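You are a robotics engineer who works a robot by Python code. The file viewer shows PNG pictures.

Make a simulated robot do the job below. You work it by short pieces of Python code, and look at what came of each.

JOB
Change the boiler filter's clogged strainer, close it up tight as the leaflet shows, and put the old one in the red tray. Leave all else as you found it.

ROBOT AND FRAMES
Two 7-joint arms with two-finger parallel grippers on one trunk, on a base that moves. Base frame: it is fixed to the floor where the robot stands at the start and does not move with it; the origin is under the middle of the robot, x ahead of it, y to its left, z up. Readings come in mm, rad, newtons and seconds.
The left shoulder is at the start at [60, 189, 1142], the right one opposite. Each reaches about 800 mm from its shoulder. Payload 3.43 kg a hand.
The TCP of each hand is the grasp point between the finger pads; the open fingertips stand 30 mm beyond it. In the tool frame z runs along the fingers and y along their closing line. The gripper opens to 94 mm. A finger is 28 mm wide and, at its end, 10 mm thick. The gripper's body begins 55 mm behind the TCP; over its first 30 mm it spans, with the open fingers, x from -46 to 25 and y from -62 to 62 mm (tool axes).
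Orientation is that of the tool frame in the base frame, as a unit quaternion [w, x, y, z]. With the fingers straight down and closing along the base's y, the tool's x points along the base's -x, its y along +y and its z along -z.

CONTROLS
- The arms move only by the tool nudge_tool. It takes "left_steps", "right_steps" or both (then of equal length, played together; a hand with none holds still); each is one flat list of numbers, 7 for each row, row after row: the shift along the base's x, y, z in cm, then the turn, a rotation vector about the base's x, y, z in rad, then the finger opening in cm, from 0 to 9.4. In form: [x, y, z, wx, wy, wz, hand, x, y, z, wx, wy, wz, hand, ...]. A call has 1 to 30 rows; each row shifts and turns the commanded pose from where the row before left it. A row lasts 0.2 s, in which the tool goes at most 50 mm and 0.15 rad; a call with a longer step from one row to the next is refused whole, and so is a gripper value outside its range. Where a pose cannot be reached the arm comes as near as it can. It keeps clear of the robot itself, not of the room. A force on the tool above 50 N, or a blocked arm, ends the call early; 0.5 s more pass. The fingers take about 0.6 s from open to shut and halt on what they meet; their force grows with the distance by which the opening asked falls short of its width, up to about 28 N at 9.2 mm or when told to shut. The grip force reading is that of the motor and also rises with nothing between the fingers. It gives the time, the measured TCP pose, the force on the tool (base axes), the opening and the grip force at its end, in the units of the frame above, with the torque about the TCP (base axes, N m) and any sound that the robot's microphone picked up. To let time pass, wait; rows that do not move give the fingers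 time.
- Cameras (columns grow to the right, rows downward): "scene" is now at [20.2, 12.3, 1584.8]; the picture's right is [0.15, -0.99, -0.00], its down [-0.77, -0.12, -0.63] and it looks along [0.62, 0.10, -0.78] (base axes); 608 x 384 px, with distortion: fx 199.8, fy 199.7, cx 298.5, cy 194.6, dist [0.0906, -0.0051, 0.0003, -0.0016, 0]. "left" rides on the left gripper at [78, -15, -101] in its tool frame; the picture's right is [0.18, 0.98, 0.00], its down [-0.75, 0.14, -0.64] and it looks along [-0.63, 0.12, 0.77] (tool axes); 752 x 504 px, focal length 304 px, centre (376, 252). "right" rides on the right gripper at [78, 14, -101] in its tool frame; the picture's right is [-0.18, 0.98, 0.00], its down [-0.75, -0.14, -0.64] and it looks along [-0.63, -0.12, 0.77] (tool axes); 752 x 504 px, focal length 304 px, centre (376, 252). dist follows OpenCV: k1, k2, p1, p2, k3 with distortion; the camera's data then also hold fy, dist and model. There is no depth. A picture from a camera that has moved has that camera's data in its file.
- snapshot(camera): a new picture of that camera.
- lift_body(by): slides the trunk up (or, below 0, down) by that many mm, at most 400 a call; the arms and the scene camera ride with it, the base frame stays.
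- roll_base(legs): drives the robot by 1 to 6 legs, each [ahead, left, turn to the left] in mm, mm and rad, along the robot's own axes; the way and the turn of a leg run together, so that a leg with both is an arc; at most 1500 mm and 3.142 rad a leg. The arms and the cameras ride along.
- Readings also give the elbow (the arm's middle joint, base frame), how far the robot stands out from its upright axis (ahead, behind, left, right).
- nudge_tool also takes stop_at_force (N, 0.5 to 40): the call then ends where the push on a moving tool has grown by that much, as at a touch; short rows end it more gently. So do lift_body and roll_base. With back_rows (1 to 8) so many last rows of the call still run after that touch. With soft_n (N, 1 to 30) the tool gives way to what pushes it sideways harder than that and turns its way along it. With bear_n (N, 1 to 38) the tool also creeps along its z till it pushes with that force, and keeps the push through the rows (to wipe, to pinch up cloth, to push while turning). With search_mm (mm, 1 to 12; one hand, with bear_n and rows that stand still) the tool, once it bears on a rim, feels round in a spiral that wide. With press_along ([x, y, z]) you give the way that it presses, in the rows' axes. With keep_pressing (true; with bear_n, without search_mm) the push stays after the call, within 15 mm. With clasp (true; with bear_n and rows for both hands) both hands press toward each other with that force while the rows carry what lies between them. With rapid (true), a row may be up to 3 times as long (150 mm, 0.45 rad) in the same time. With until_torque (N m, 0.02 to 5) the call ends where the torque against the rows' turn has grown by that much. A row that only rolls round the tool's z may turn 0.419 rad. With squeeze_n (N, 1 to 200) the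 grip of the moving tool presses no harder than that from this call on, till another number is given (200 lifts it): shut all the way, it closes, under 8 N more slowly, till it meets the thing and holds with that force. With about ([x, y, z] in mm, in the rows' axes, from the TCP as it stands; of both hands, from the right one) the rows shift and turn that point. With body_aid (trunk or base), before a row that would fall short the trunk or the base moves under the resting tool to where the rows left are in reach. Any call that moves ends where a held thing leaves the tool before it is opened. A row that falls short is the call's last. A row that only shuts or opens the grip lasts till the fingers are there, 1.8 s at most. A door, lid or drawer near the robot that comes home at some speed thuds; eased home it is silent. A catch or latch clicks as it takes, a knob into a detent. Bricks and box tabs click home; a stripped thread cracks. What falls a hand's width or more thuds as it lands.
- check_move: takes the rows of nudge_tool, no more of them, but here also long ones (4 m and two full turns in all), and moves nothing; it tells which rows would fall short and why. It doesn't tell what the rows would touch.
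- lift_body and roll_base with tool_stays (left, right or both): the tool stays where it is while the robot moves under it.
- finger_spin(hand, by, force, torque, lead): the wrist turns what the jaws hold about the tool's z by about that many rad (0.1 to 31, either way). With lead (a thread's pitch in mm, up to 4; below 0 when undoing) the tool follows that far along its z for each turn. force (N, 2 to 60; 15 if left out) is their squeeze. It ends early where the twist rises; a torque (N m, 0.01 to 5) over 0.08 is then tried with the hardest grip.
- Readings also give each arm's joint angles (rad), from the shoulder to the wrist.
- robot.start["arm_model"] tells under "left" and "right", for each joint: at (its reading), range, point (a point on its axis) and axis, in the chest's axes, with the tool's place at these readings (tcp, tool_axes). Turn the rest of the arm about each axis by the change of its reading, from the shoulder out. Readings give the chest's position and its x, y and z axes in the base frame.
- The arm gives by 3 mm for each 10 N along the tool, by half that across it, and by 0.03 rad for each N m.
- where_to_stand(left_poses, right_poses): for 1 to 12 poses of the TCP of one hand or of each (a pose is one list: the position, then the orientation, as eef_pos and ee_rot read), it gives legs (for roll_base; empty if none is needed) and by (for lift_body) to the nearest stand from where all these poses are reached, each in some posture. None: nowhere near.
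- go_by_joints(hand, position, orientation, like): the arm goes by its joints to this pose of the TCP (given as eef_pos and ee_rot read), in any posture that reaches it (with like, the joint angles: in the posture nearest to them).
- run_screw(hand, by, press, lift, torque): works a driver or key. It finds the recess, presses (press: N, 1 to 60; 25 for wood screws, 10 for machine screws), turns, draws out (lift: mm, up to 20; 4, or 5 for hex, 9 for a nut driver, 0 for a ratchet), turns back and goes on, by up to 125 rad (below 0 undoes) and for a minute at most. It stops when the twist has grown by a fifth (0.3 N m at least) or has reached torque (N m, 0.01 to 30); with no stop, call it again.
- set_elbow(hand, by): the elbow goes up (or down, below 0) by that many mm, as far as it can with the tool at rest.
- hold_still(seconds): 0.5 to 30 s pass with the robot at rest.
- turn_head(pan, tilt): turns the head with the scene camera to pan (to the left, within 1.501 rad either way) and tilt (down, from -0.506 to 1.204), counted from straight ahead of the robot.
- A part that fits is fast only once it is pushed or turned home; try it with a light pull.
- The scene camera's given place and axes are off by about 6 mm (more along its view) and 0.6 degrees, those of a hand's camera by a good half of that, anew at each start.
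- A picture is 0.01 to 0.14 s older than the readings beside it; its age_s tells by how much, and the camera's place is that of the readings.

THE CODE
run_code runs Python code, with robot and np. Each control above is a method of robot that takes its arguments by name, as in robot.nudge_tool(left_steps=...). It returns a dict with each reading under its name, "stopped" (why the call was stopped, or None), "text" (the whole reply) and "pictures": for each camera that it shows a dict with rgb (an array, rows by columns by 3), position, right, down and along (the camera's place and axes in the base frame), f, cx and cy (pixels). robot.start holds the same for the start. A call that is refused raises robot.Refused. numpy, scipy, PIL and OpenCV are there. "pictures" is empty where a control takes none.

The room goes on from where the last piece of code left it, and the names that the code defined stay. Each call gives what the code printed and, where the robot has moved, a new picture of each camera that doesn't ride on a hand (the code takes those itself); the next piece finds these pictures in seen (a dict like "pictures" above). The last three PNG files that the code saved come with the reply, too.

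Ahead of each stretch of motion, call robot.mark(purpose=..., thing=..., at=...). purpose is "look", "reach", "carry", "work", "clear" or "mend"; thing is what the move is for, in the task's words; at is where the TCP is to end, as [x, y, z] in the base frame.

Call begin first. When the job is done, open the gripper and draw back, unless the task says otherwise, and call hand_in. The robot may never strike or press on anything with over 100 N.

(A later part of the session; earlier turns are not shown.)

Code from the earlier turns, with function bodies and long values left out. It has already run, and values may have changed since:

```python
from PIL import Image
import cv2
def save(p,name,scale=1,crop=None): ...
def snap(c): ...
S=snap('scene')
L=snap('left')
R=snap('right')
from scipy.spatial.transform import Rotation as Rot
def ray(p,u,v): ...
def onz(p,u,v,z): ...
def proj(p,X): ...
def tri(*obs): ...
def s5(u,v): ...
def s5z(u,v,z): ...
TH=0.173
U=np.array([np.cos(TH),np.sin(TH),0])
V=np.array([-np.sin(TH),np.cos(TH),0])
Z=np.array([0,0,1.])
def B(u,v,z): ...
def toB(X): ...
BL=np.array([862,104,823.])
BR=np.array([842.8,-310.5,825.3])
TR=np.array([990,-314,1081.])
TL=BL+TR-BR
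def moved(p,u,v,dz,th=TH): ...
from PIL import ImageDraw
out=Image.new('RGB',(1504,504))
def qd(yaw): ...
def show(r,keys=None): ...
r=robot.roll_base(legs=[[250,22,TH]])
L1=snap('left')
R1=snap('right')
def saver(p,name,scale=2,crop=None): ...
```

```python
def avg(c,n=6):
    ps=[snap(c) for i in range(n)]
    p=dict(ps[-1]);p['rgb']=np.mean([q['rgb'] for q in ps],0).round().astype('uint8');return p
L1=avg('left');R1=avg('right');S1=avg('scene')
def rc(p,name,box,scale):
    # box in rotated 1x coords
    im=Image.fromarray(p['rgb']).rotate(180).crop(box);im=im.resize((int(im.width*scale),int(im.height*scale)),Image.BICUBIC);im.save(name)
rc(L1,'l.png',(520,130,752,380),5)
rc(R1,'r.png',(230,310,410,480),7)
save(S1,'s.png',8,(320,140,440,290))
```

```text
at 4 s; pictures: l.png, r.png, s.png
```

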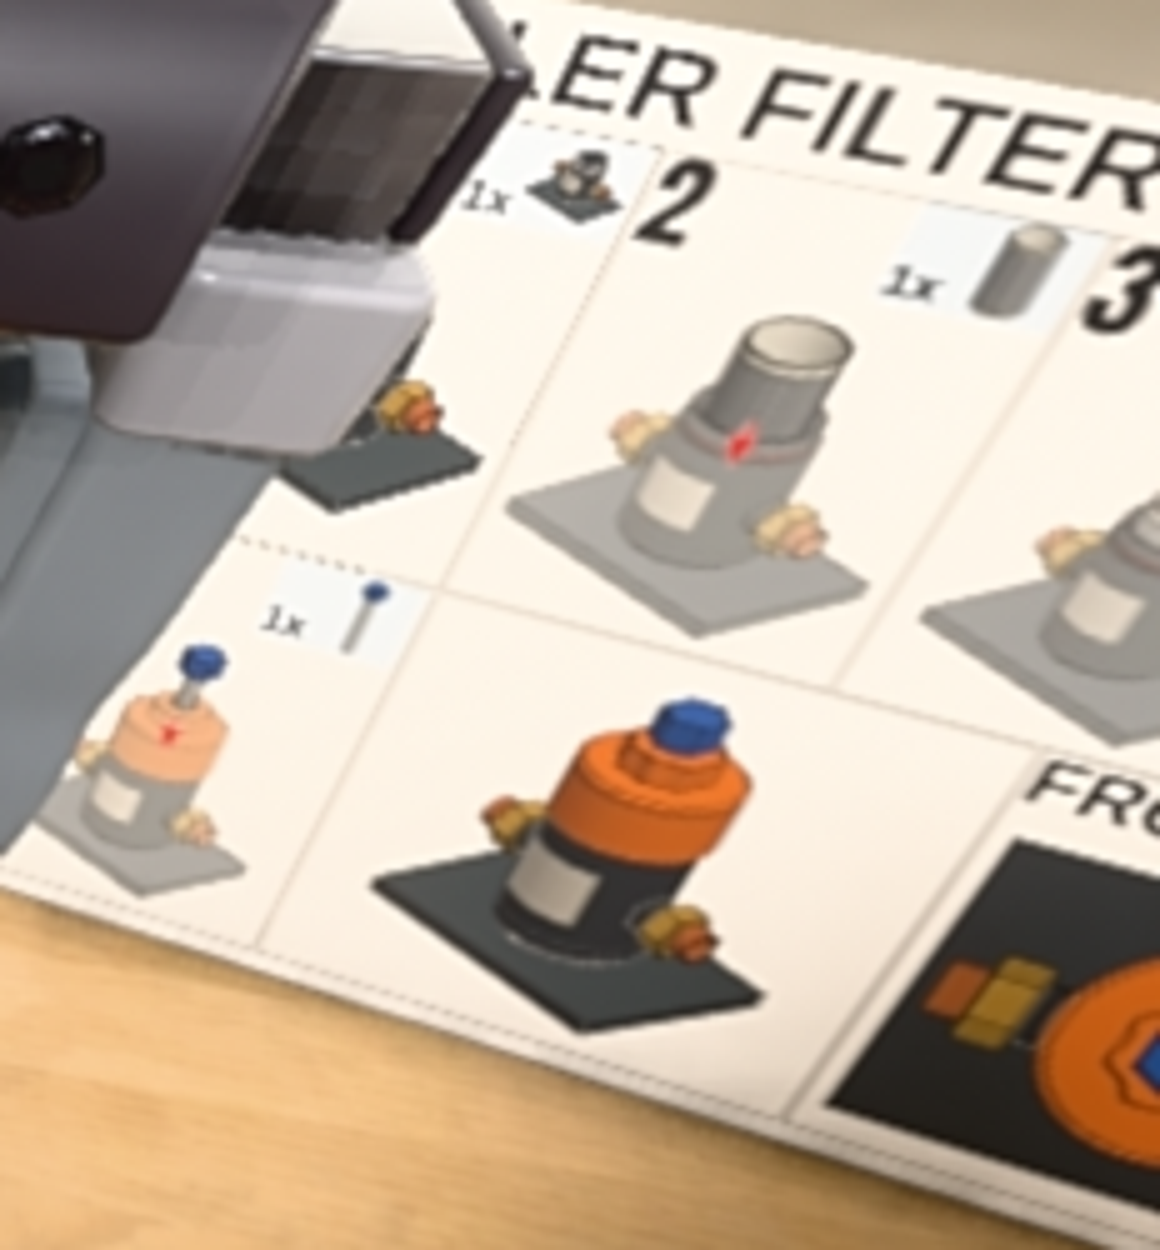

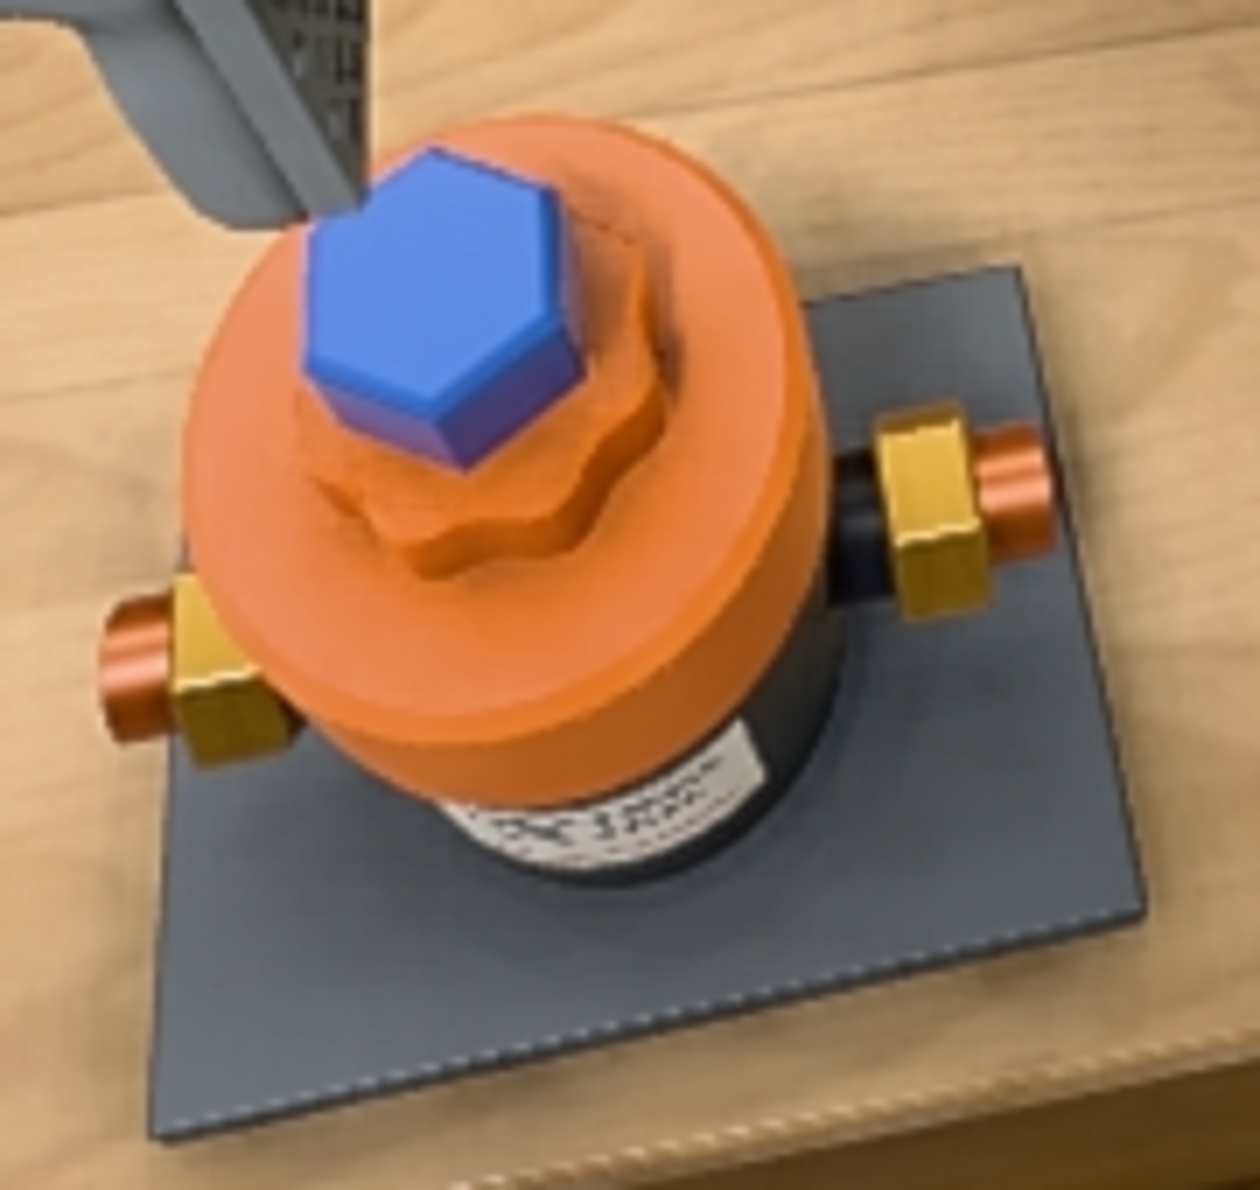

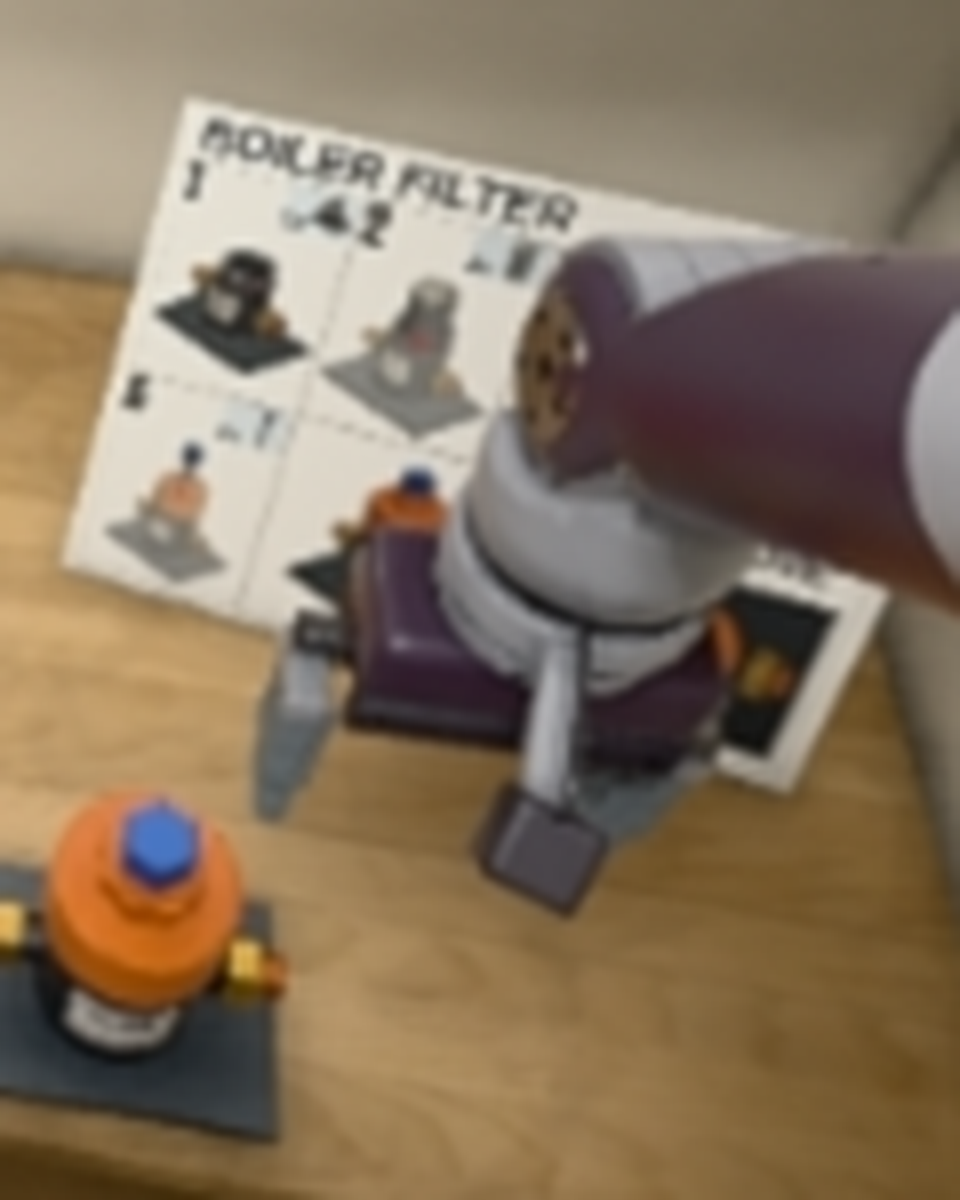

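```python
def rp(p,x,y,box=(0,0),scale=2):
    # coords in rotated, scaled crop -> raw pixel (edge-based coords; centre at 376,252)
    return (p,752-(box[0]+x/scale)-0.5,504-(box[1]+y/scale)-0.5)
r7=lambda x,y: rp(R1,x,y,(230,310),7)
rc(L1,'l.png',(470,410,710,504),6)
print(tri(r7(1020,266),) if False else '')
for z in (815,819,823):
    P=[onz(*r7(*q),z) for q in ((150,1132),(1145,910),(1020,266))]+[onz(*rp(L1,966,857),z)]
    print(z,[toB(x).round(1) for x in P])
for z in (990,1000):
    P=[onz(*r7(*q),z) for q in ((432,147),(556,186),(562,335),(437,420),(303,362),(308,222))]
    print(z,[toB(x).round(1) for x in P],toB(np.mean(P,0)))
print(toB(tri(r7(433,275),(S1,320+160/8-.5,140+838/8-.5))[0]))
```

```text
815 [array([ 5.386e+02, -6.000e-01,  8.150e+02]), array([ 538.7, -176.6,  815. ]), array([ 661.8, -176.7,  815. ]), array([662.3,  -2.5, 815. ])]
819 [array([538.1,  -1.8, 819. ]), array([ 538.2, -176.3,  819. ]), array([ 660.2, -176.4,  819. ]), array([661.5,  -1.4, 819. ])]
823 [array([537.6,  -3.1, 823. ]), array([ 537.7, -176. ,  823. ]), array([ 658.6, -176.1,  823. ]), array([ 6.606e+02, -3.000e-01,  8.230e+02])]
990 [array([623.9, -85.7, 990. ]), array([ 615. , -102.4,  990. ]), array([ 594. , -102.1,  990. ]), array([585.9, -85.9, 990. ]), array([596.7, -68.8, 990. ]), array([616., -69., 990.])] [605.24389525 -85.66318458 990.        ]
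1000 [array([ 618.8,  -87.7, 1000. ]), array([ 610.1, -103.8, 1000. ]), array([ 589.9, -103.5, 1000. ]), array([ 582.2,  -87.9, 1000. ]), array([ 592.5,  -71.4, 1000. ]), array([ 611.1,  -71.6, 1000. ])] [ 600.78083073  -87.66556759 1000.        ]
[607.73039249 -84.47467101 983.8       ]
at 4 s; pictures: l.png
```

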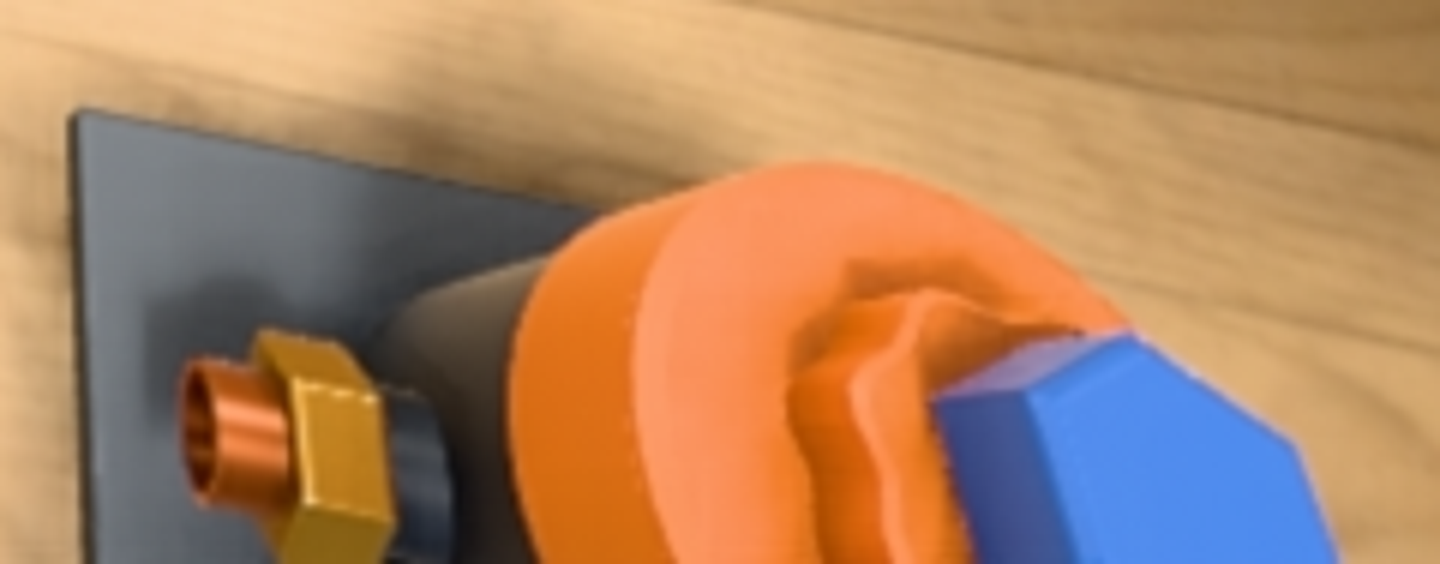

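```python
def rp(p,x,y,box=(0,0),scale=2):
    return (p,752-(box[0]+x/scale),504-(box[1]+y/scale))
l6=lambda x,y: rp(L1,x,y,(470,410),6)
for a,b in (((1135,333),(432,147)),((1297,445),(556,186)),((1027,392),(308,222))):
    X,e=tri(l6(*a),r7(*b));print(toB(X).round(1),e)
def circ(c,r,z,n=72): return [B(c[0]+r*np.cos(t),c[1]+r*np.sin(t),z) for t in np.linspace(0,2*np.pi,n+1)]
def over(p,name,box,scale,curves,rot=True,ret=False):
    im=Image.fromarray(p['rgb'])
    W,H=im.size
    if rot: im=im.rotate(180)
    im=im.crop(box);im=im.resize((int(im.width*scale),int(im.height*scale)),Image.BICUBIC);d=ImageDraw.Draw(im)
    for cv in curves:
        pts=[]
        for X in cv:
            x,y=proj(p,X)
            if rot:x,y=W-x,H-y
            else: x,y=x+.5,y+.5
            pts.append(((x-box[0])*scale,(y-box[1])*scale))
        d.line(pts,fill='lime',width=1)
    if ret: return im
    im.save(name)
C=(600.5,-88)
cv=[circ(C,18.5,1000,6),circ(C,18.5,980,6),circ(C,27,980),circ(C,27,962),circ(C,45,960),circ(C,45,910),circ(C,38,819)]
over(R1,'r.png',(230,310,410,480),7,cv);over(L1,'l.png',(470,410,710,504),6,cv)
# unwarp label
def unw(p,rad=38.5):
    th=np.linspace(np.pi-0.9,np.pi+0.9,560);zz=np.linspace(905,825,640)
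    mx=np.zeros((640,560),'f4');my=mx.copy()
    for i,z in enumerate(zz[::8]):
        for j,t in enumerate(th[::8]):
            mx[i,j],my[i,j]=proj(p,B(C[0]+rad*np.cos(t),C[1]+rad*np.sin(t),z))
    mx=cv2.resize(mx[:80,:70],(560,640));my=cv2.resize(my[:80,:70],(560,640))
    return cv2.remap(p['rgb'],mx,my,cv2.INTER_CUBIC)
Image.fromarray(np.hstack([unw(R1),unw(S),unw(S1)])).save('s.png')
```

```text
[ 620.   -87.5 1000.5] [0.8, 0.8]
[ 611.2 -103.6 1000.2] [0.6, 0.6]
[ 611.3  -71.4 1000.9] [0.0, 0.0]
at 4 s; pictures: r.png, l.png, s.png
```

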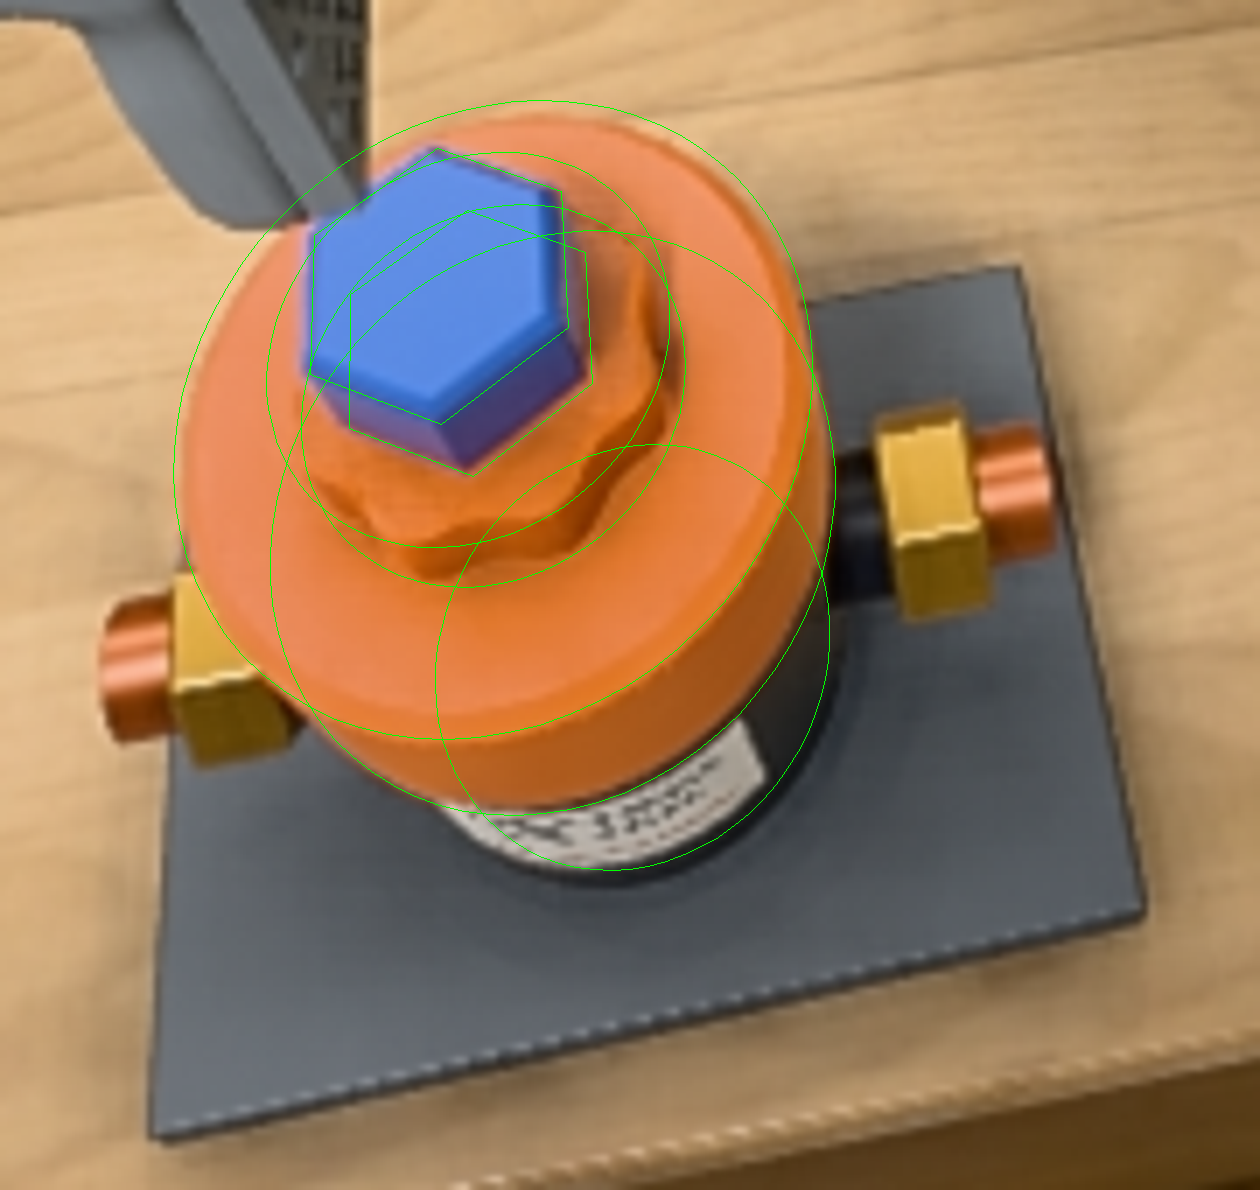

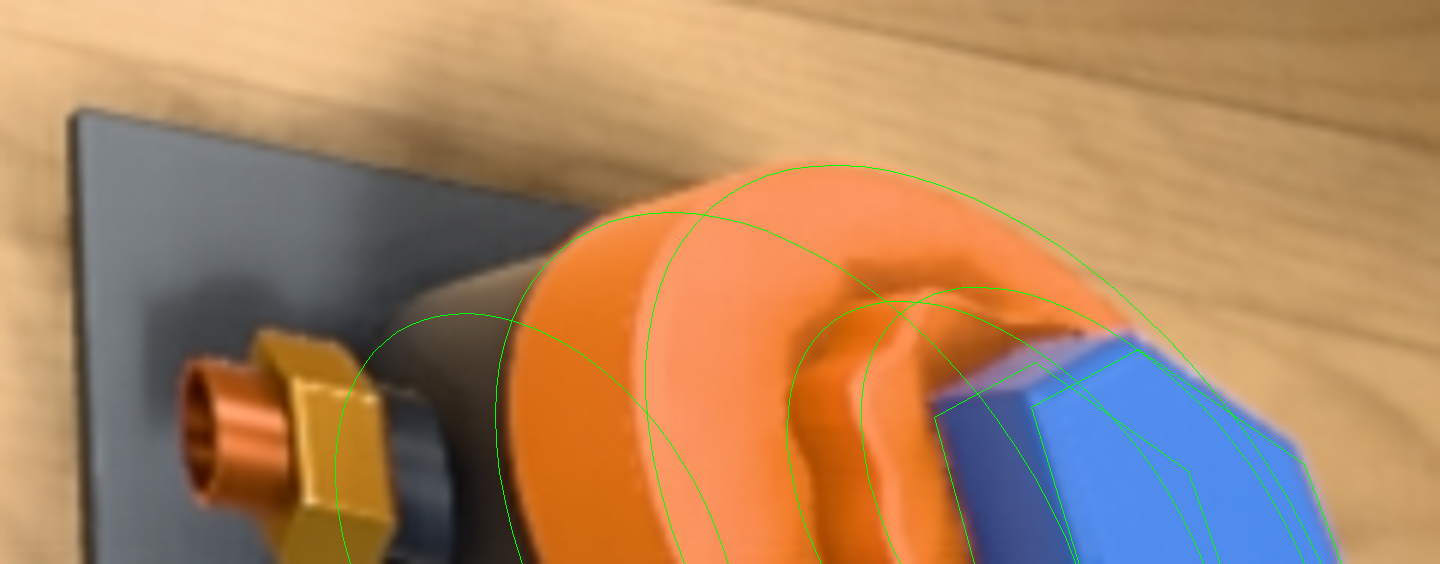

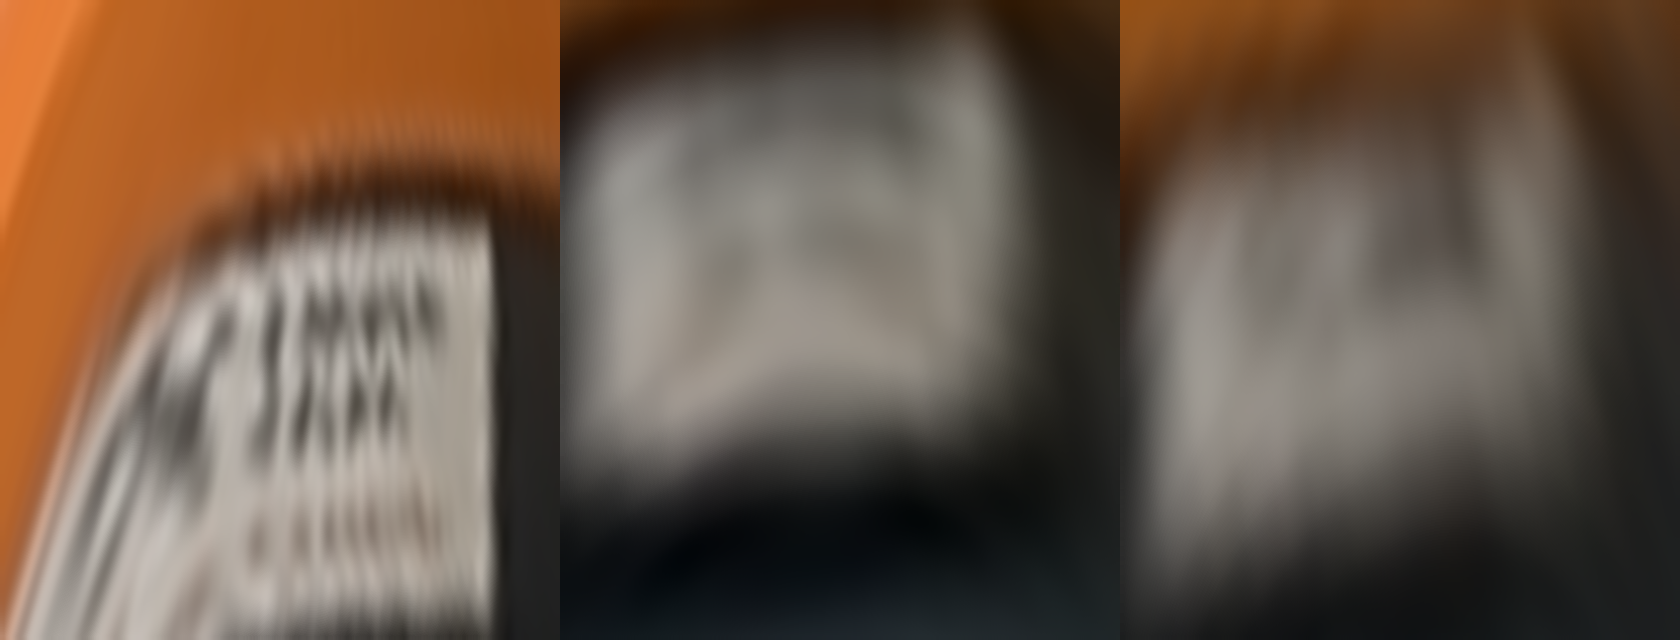

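```python
from scipy.spatial.transform import Slerp
from scipy.interpolate import PchipInterpolator
ST={}
def upd(r):
    ST.update({k:v for k,v in r.items() if k not in('pictures',)});return r
upd(robot.snapshot(camera='scene'))
def pose(h):
    q=ST[h+'_ee_rot'];return np.array(ST[h+'_eef_pos'],float),Rot.from_quat([q[1],q[2],q[3],q[0]])
def ori(yaw=0,tilt=0,roll=0):
    # yaw relative to the bench; tilt>0: fingers point ahead
    return Rot.from_rotvec([0,0,TH+yaw])*Rot.from_rotvec([0,-tilt,0])*Rot.from_rotvec([roll,0,0])*Rot.from_quat([0,1,0,0])
def path(h,wps,w,step=35,astep=0.12,n=None,w0=None):
    p0,R0=pose(h)
    P=[p0]+[B(*x[0]) for x in wps];Rs=[R0]
    for x in wps: Rs.append(x[1] if x[1] is not None else Rs[-1])
    seg=[max(np.linalg.norm(P[i+1]-P[i])/step,(Rs[i+1]*Rs[i].inv()).magnitude()/astep,1e-3) for i in range(len(wps))]
    T=np.r_[0,np.cumsum(seg)]
    f=PchipInterpolator(T,np.array(P)) if len(P)>2 else (lambda t: P[0]+np.outer(t/T[-1],P[1]-P[0]))
    sl=Slerp(T,Rot.concatenate(Rs))
    N=n or int(np.ceil(T[-1]))+1
    while True:
        wt=np.ones(N)
        if N>=3: wt[0]=.55;wt[-1]=.45
        t=np.clip(np.r_[0,np.cumsum(wt)]/wt.sum()*T[-1],0,T[-1])
        X=f(t);Q=sl(t);rows=[]
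        for i in range(N):
            ww=w if w0 is None else w0+(w-w0)*min(1,(i+1)/max(1,N*0.6))
            rows.append([*((X[i+1]-X[i])/10),*(Q[i+1]*Q[i].inv()).as_rotvec(),ww/10])
        rows=np.array(rows)
        if np.linalg.norm(rows[:,:3],axis=1).max()<4.95 and np.linalg.norm(rows[:,3:6],axis=1).max()<0.148: return rows
        N+=1
def rep(r,hs=('left','right')):
    upd(r)
    print('t',r.get('time_s'),'stopped:',r['stopped'])
    for h in hs:
        p,Rr=pose(h);M=Rr.as_matrix();zt=toB(M[:,2]);xt=toB(-M[:,0])
        print(' ',h,'uvz',toB(p).round(1),'yaw %.3f'%np.arctan2(xt[1],xt[0]),'z',zt.round(3),'F',toB(r[h+'_ft_force']).round(1),'M',toB(r[h+'_moment']).round(2),'w',r[h+'_width'],'g',r[h+'_grasp_force'],'q',r[h+'_joint angles'])
    known=('time_s','left_','right_','trunk','robot x','stands','chest','head pan')
    for ln in r['text'].split('\n'):
        if not ln.startswith(known): print('  >',ln)
    return r
def flat(rows): return [float(x) for x in np.array(rows).ravel()]
def nud(h,rows,**k): return rep(robot.nudge_tool(**{h+'_steps':flat(rows)},**k),(h,))
def chk(h,rows): 
    t=robot.check_move(**{h+'_steps':flat(rows)})['text'];print(t);return t
def mark(purpose,thing,uvz): robot.mark(purpose=purpose,thing=thing,at=[float(x) for x in B(*uvz).round()])
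C=(601.2,-87.6)
rows=path('right',[((510,-110,1085),ori(0,0.12)),((508,-98,1022),ori(0,0.22))],70,w0=94)
print(len(rows));chk('right',rows)
```

```text
Traceback (most recent call last):
  File "code9", line 49, in <module>
    rows=path('right',[((510,-110,1085),ori(0,0.12)),((508,-98,1022),ori(0,0.22))],70,w0=94)
  File "code9", line 14, in path
    p0,R0=pose(h)
          ~~~~^^^
  File "code9", line 9, in pose
    q=ST[h+'_ee_rot'];return np.array(ST[h+'_eef_pos'],float),Rot.from_quat([q[1],q[2],q[3],q[0]])
      ~~^^^^^^^^^^^^^
KeyError: 'right_ee_rot'
at 4 s; pictures: none, as the robot has not moved
```

```python
upd(r)
rows=path('right',[((520,-120,1085),ori(0,0.12)),((508,-98,1022),ori(0,0.22))],70,w0=94)
print(len(rows),pose('right')[0]);chk('right',rows)
```

```text
6 [ 578.1  -57.7 1166.3]
right hand would fall short: row 5, 6 (row 5: the arm would meet the robot's body; short by 8.0 mm and 0.017 rad; the last pose is in reach with the trunk moved by -50.0 mm; with body_aid the robot looks for a place from which the rows are in reach)
at 4 s; pictures: scene
```

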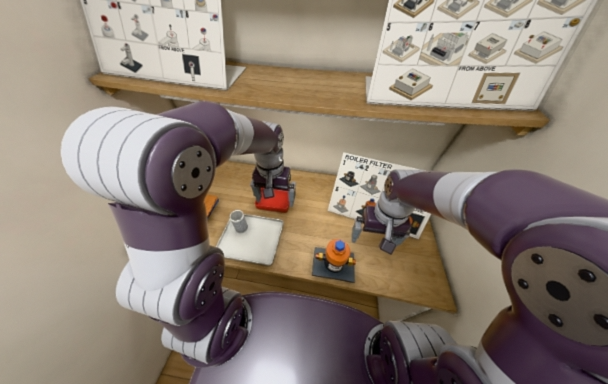

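```python
for tgt,tl in (((508,-98,1022),0.0),((515,-100,1022),0.1),((525,-100,1015),0.15),((530,-100,1012),0.22),((500,-100,1022),0.0)):
    rows=path('right',[(tgt,ori(0,tl))],70,w0=94)
    cam=np.array(tgt)+toB(ori(0,tl).apply([78,14,-101]));d=np.array([562,-88,855])-cam
    print(tgt,tl,cam.round(),'vres',round(304*d[0]/(d@d),2));chk('right',rows)
```

```text
(508, -98, 1022) 0.0 [ 430.  -84. 1123.] vres 0.45
every row is in reach
(515, -100, 1022) 0.1 [ 427.  -86. 1115.] vres 0.48
every row is in reach
(525, -100, 1015) 0.15 [ 433.  -86. 1103.] vres 0.5
right hand would fall short: row 6 (row 6: the arm would meet the robot's body; short by 7.0 mm and 0.0 rad; the last pose is in reach with the trunk moved by -50.0 mm; with body_aid the robot looks for a place from which the rows are in reach)
(530, -100, 1012) 0.22 [ 432.  -86. 1094.] vres 0.54
right hand would fall short: row 6 (row 6: the arm would meet the robot's body; short by 14.0 mm and 0.017 rad; the last pose is in reach with the trunk moved by -50.0 mm; with body_aid the robot looks for a place from which the rows are in reach)
(500, -100, 1022) 0.0 [ 422.  -86. 1123.] vres 0.47
every row is in reach
at 4 s; pictures: scene
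```

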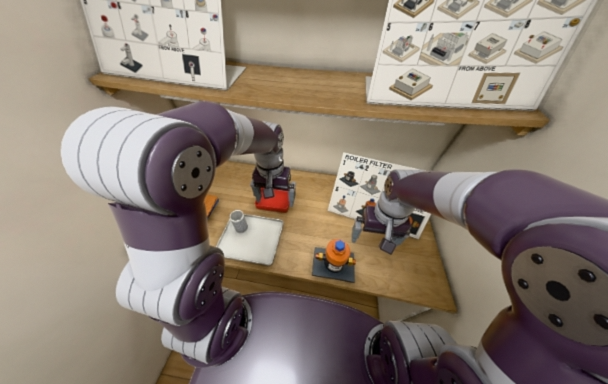

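```python
mark('reach','blue head of the filter (reading its label on the way in)',(503,-96,1020))
rows=path('right',[((503,-96,1020),ori(0,0))],70,w0=94)
nud('right',rows)
R2=avg('right',10)
saver(R2,'r.png')
def unw(p,rad=39.5,z0=905,z1=825):
    th=np.linspace(np.pi-0.9,np.pi+0.9,72);zz=np.linspace(z0,z1,80)
    mx=np.zeros((80,72),'f4');my=mx.copy()
    for i,z in enumerate(zz):
        for j,t in enumerate(th):
            mx[i,j],my[i,j]=proj(p,B(C[0]+rad*np.cos(t),C[1]+rad*np.sin(t),z))
    mx=cv2.resize(mx,(720,800));my=cv2.resize(my,(720,800))
    return cv2.remap(p['rgb'],mx,my,cv2.INTER_LANCZOS4)
Image.fromarray(unw(R2)).save('s.png')
```

```text
t 5.6 stopped: None
  right uvz [ 499.8  -97.6 1019.8] yaw -0.003 z [-0.002 -0.002 -1.   ] F [-0.5 -0.   0.2] M [-0.03 -0.   -0.06] w 70.0 g 0.1 q [-0.438, 0.054, 0.62, 2.299, -0.012, 0.168, 0.452]
  > right joints allow a turn about the tool's z of: [2.443, -3.665]
at 6 s; pictures: scene, r.png, s.png
```

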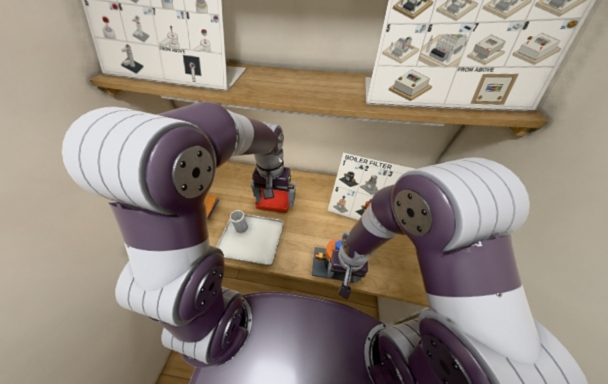

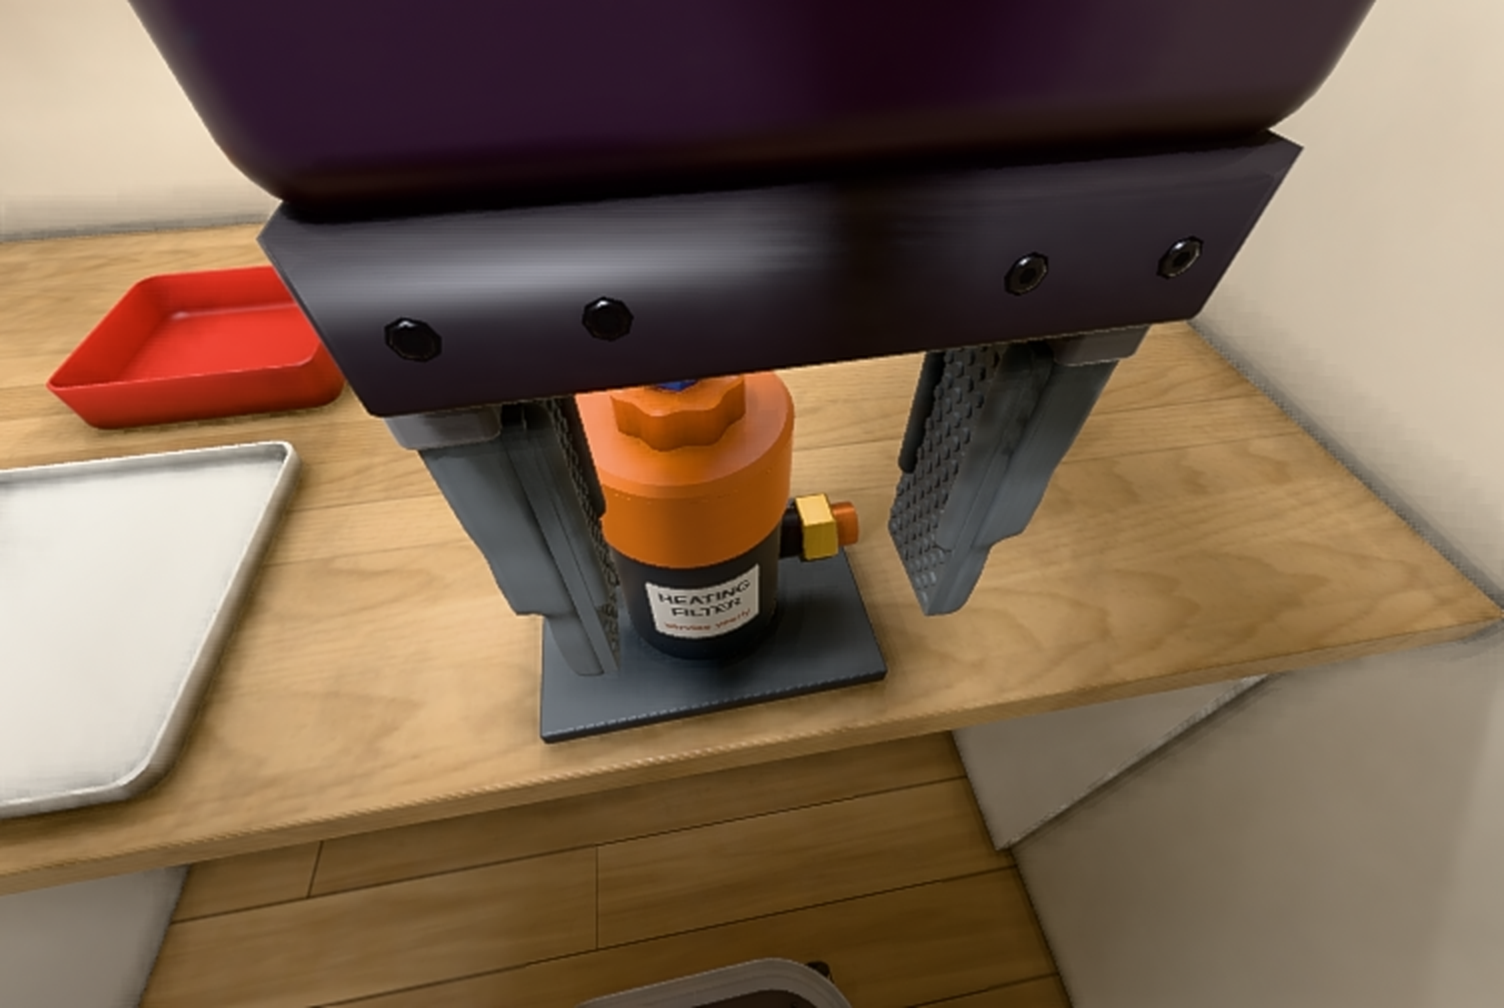

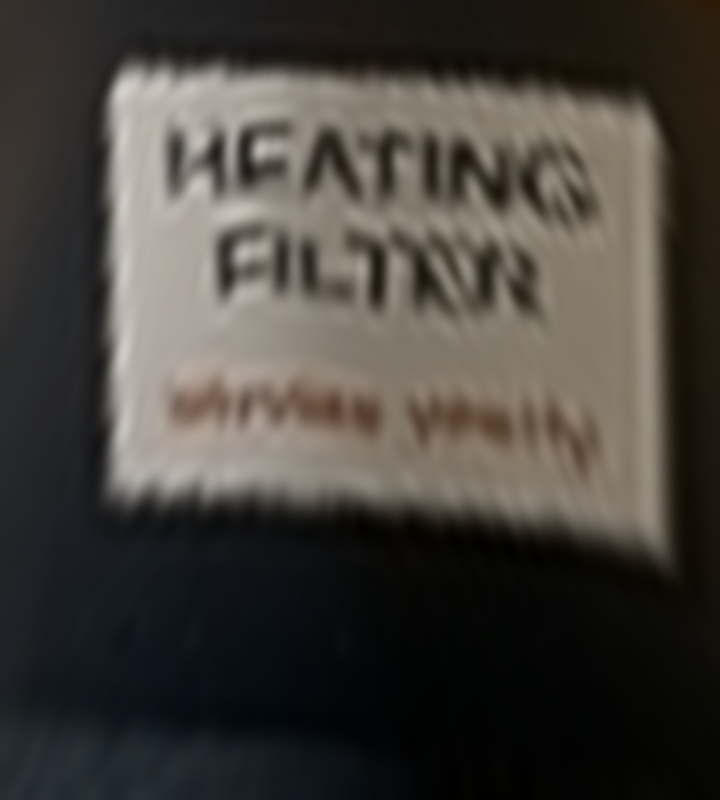

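```python
print(ST['robot x, y, heading'],ST['chest position'],ST['chest axes'])
p,Rr=pose('right');print(Rr.inv().apply(R2['position']-p))
print(toB(R1['position']),toB(R2['position']))
cv=[circ(C,18.5,1000,6),circ(C,18.5,980,6),circ(C,25.5,978),circ(C,25.5,960),circ(C,44,957),circ(C,44,910),circ(C,39.5,819)]
cv.append([B(538.1,-1.8,819),B(538.2,-176.3,819),B(660.2,-176.4,819)])
over(R2,'r.png',(260,170,460,390),6,cv)
for a,b in (((541,737),(150,1132)),((886,673),(1145,910))):
    X,e=tri(rp(R2,*a),r7(*b));print(toB(X).round(1),e)
```

```text
[239.0, 40.7, 0.17] [242.0, 42.7, 1225.7] [[0.9853, 0.1708, -0.0007], [-0.1708, 0.9853, 0.0], [0.0007, 0.0001, 1.0]]
[  78.65620365   15.13034087 -100.05780536]
[ 481.48311627 -141.18926568 1267.3       ] [ 421.36449133  -82.05787862 1120.        ]
[537.1  -4.8 832.5] [0.5, 0.5]
[ 537.9 -174.3  830.4] [0.7, 0.7]
at 6 s; pictures: r.png
```

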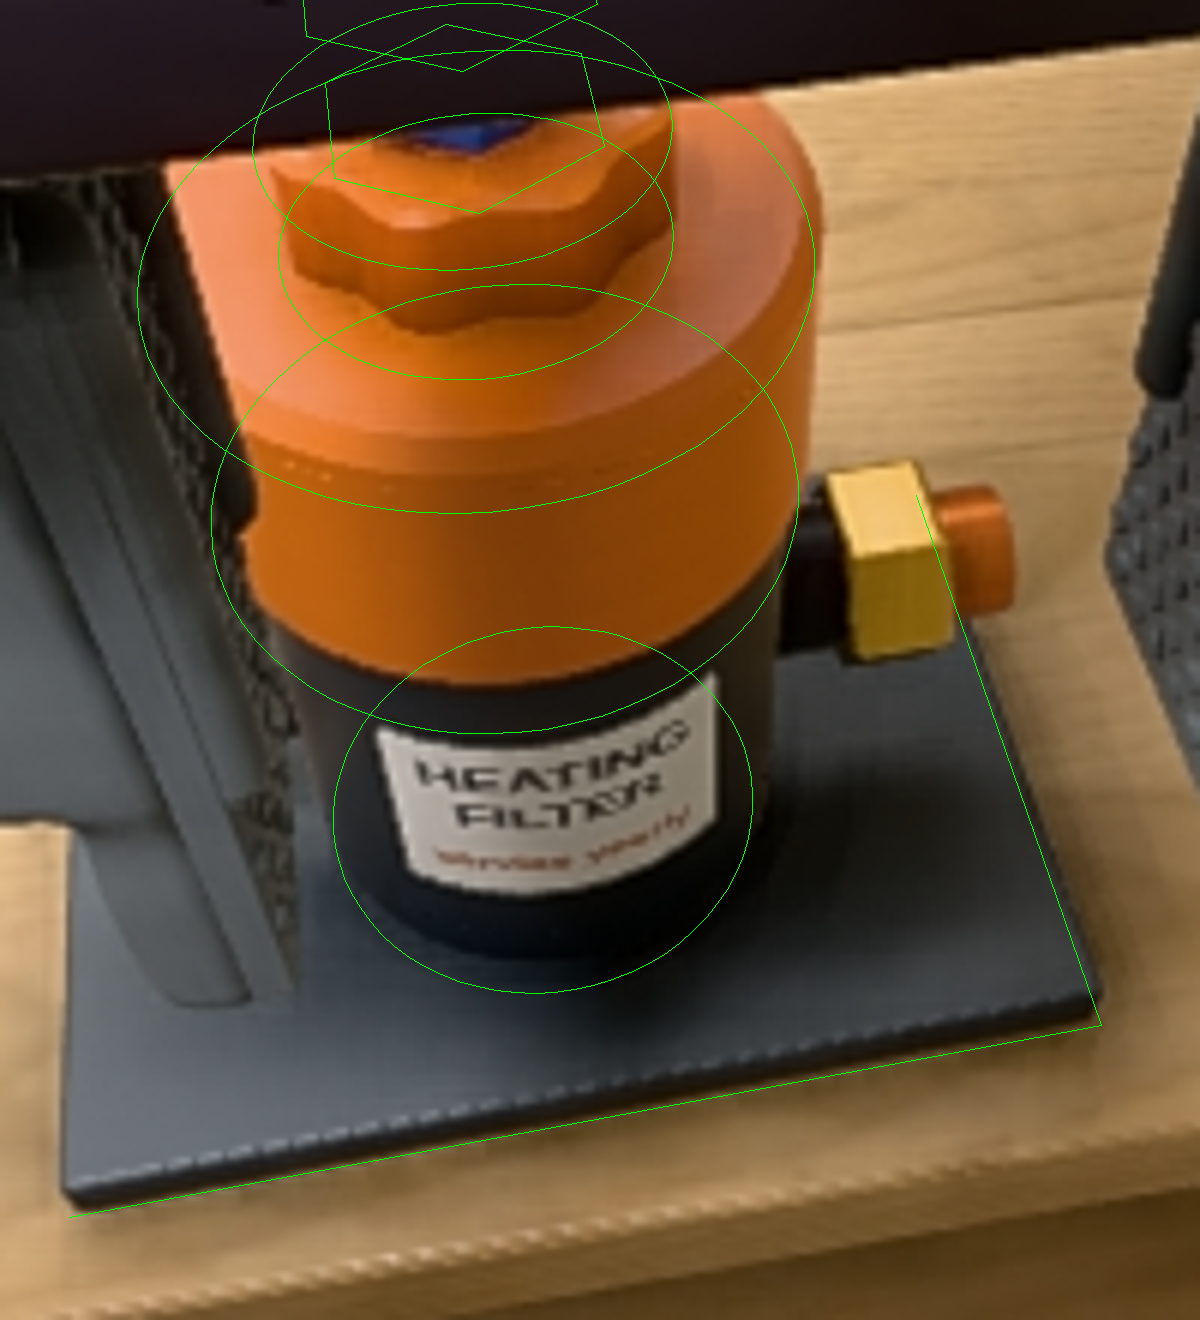

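```python
def toolcam(h):
    s=1 if h=='right' else -1
    src=R if h=='right' else L
    q=robot.start[h+'_ee_rot'];Rr=Rot.from_quat([q[1],q[2],q[3],q[0]]);p=np.array(robot.start[h+'_eef_pos'])
    print(h,Rr.inv().apply(src['position']-p),[Rr.inv().apply(src[k]).round(4) for k in('right','down','along')])
toolcam('left');toolcam('right')
TC={}
for h,s in(('left',-1),('right',1)):
    rt=np.array([-s*0.183,0.9831,0]);al=np.array([-0.6301,-s*0.1174,0.7676]);al/=np.linalg.norm(al);rt-=al*(rt@al);rt/=np.linalg.norm(rt)
    TC[h]=dict(position=np.array([78,14.5*s,-101.]),right=rt,down=np.cross(al,rt),along=al,f=303.7,cx=376.,cy=252.)
def fing(w,a=10):
    return [[np.array([x,sy*w/2,z]) for x,z in((a,0),(a,30),(-a,30),(-a,0))] for sy in(-1,1)]
def tim(h,p): q=dict(TC[h]);q['rgb']=p['rgb'];return q
o=Image.new('RGB',(1600,1400))
for i,(h,p,w,boxes) in enumerate((('right',R1,94.2,((235,265,315,355),(445,235,525,325))),('right',R2,70,((255,265,335,355),(425,235,505,325))))):
    for j,b in enumerate(boxes):
        o.paste(over(tim(h,p),'',b,7.7,fing(w),ret=True),(j*800,i*700))
o.save('r.png')
o=Image.new('RGB',(1600,700))
for j,b in enumerate(((225,225,305,315),(445,255,525,345))):
    o.paste(over(tim('left',L1),'',b,7.7,fing(93.9),ret=True),(j*800,0))
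o.save('l.png')
```

```text
left [  78.6  -13.8 -100.5] [array([ 1.830e-01,  9.831e-01, -1.000e-04]), array([-0.7546,  0.1404, -0.6409]), array([-0.6301,  0.1174,  0.7676])]
right [ 78.3  15.3 -99.9] [array([-1.847e-01,  9.828e-01, -4.000e-04]), array([-0.7543, -0.142 , -0.641 ]), array([-0.63  , -0.1181,  0.7675])]
at 6 s; pictures: r.png, l.png
```

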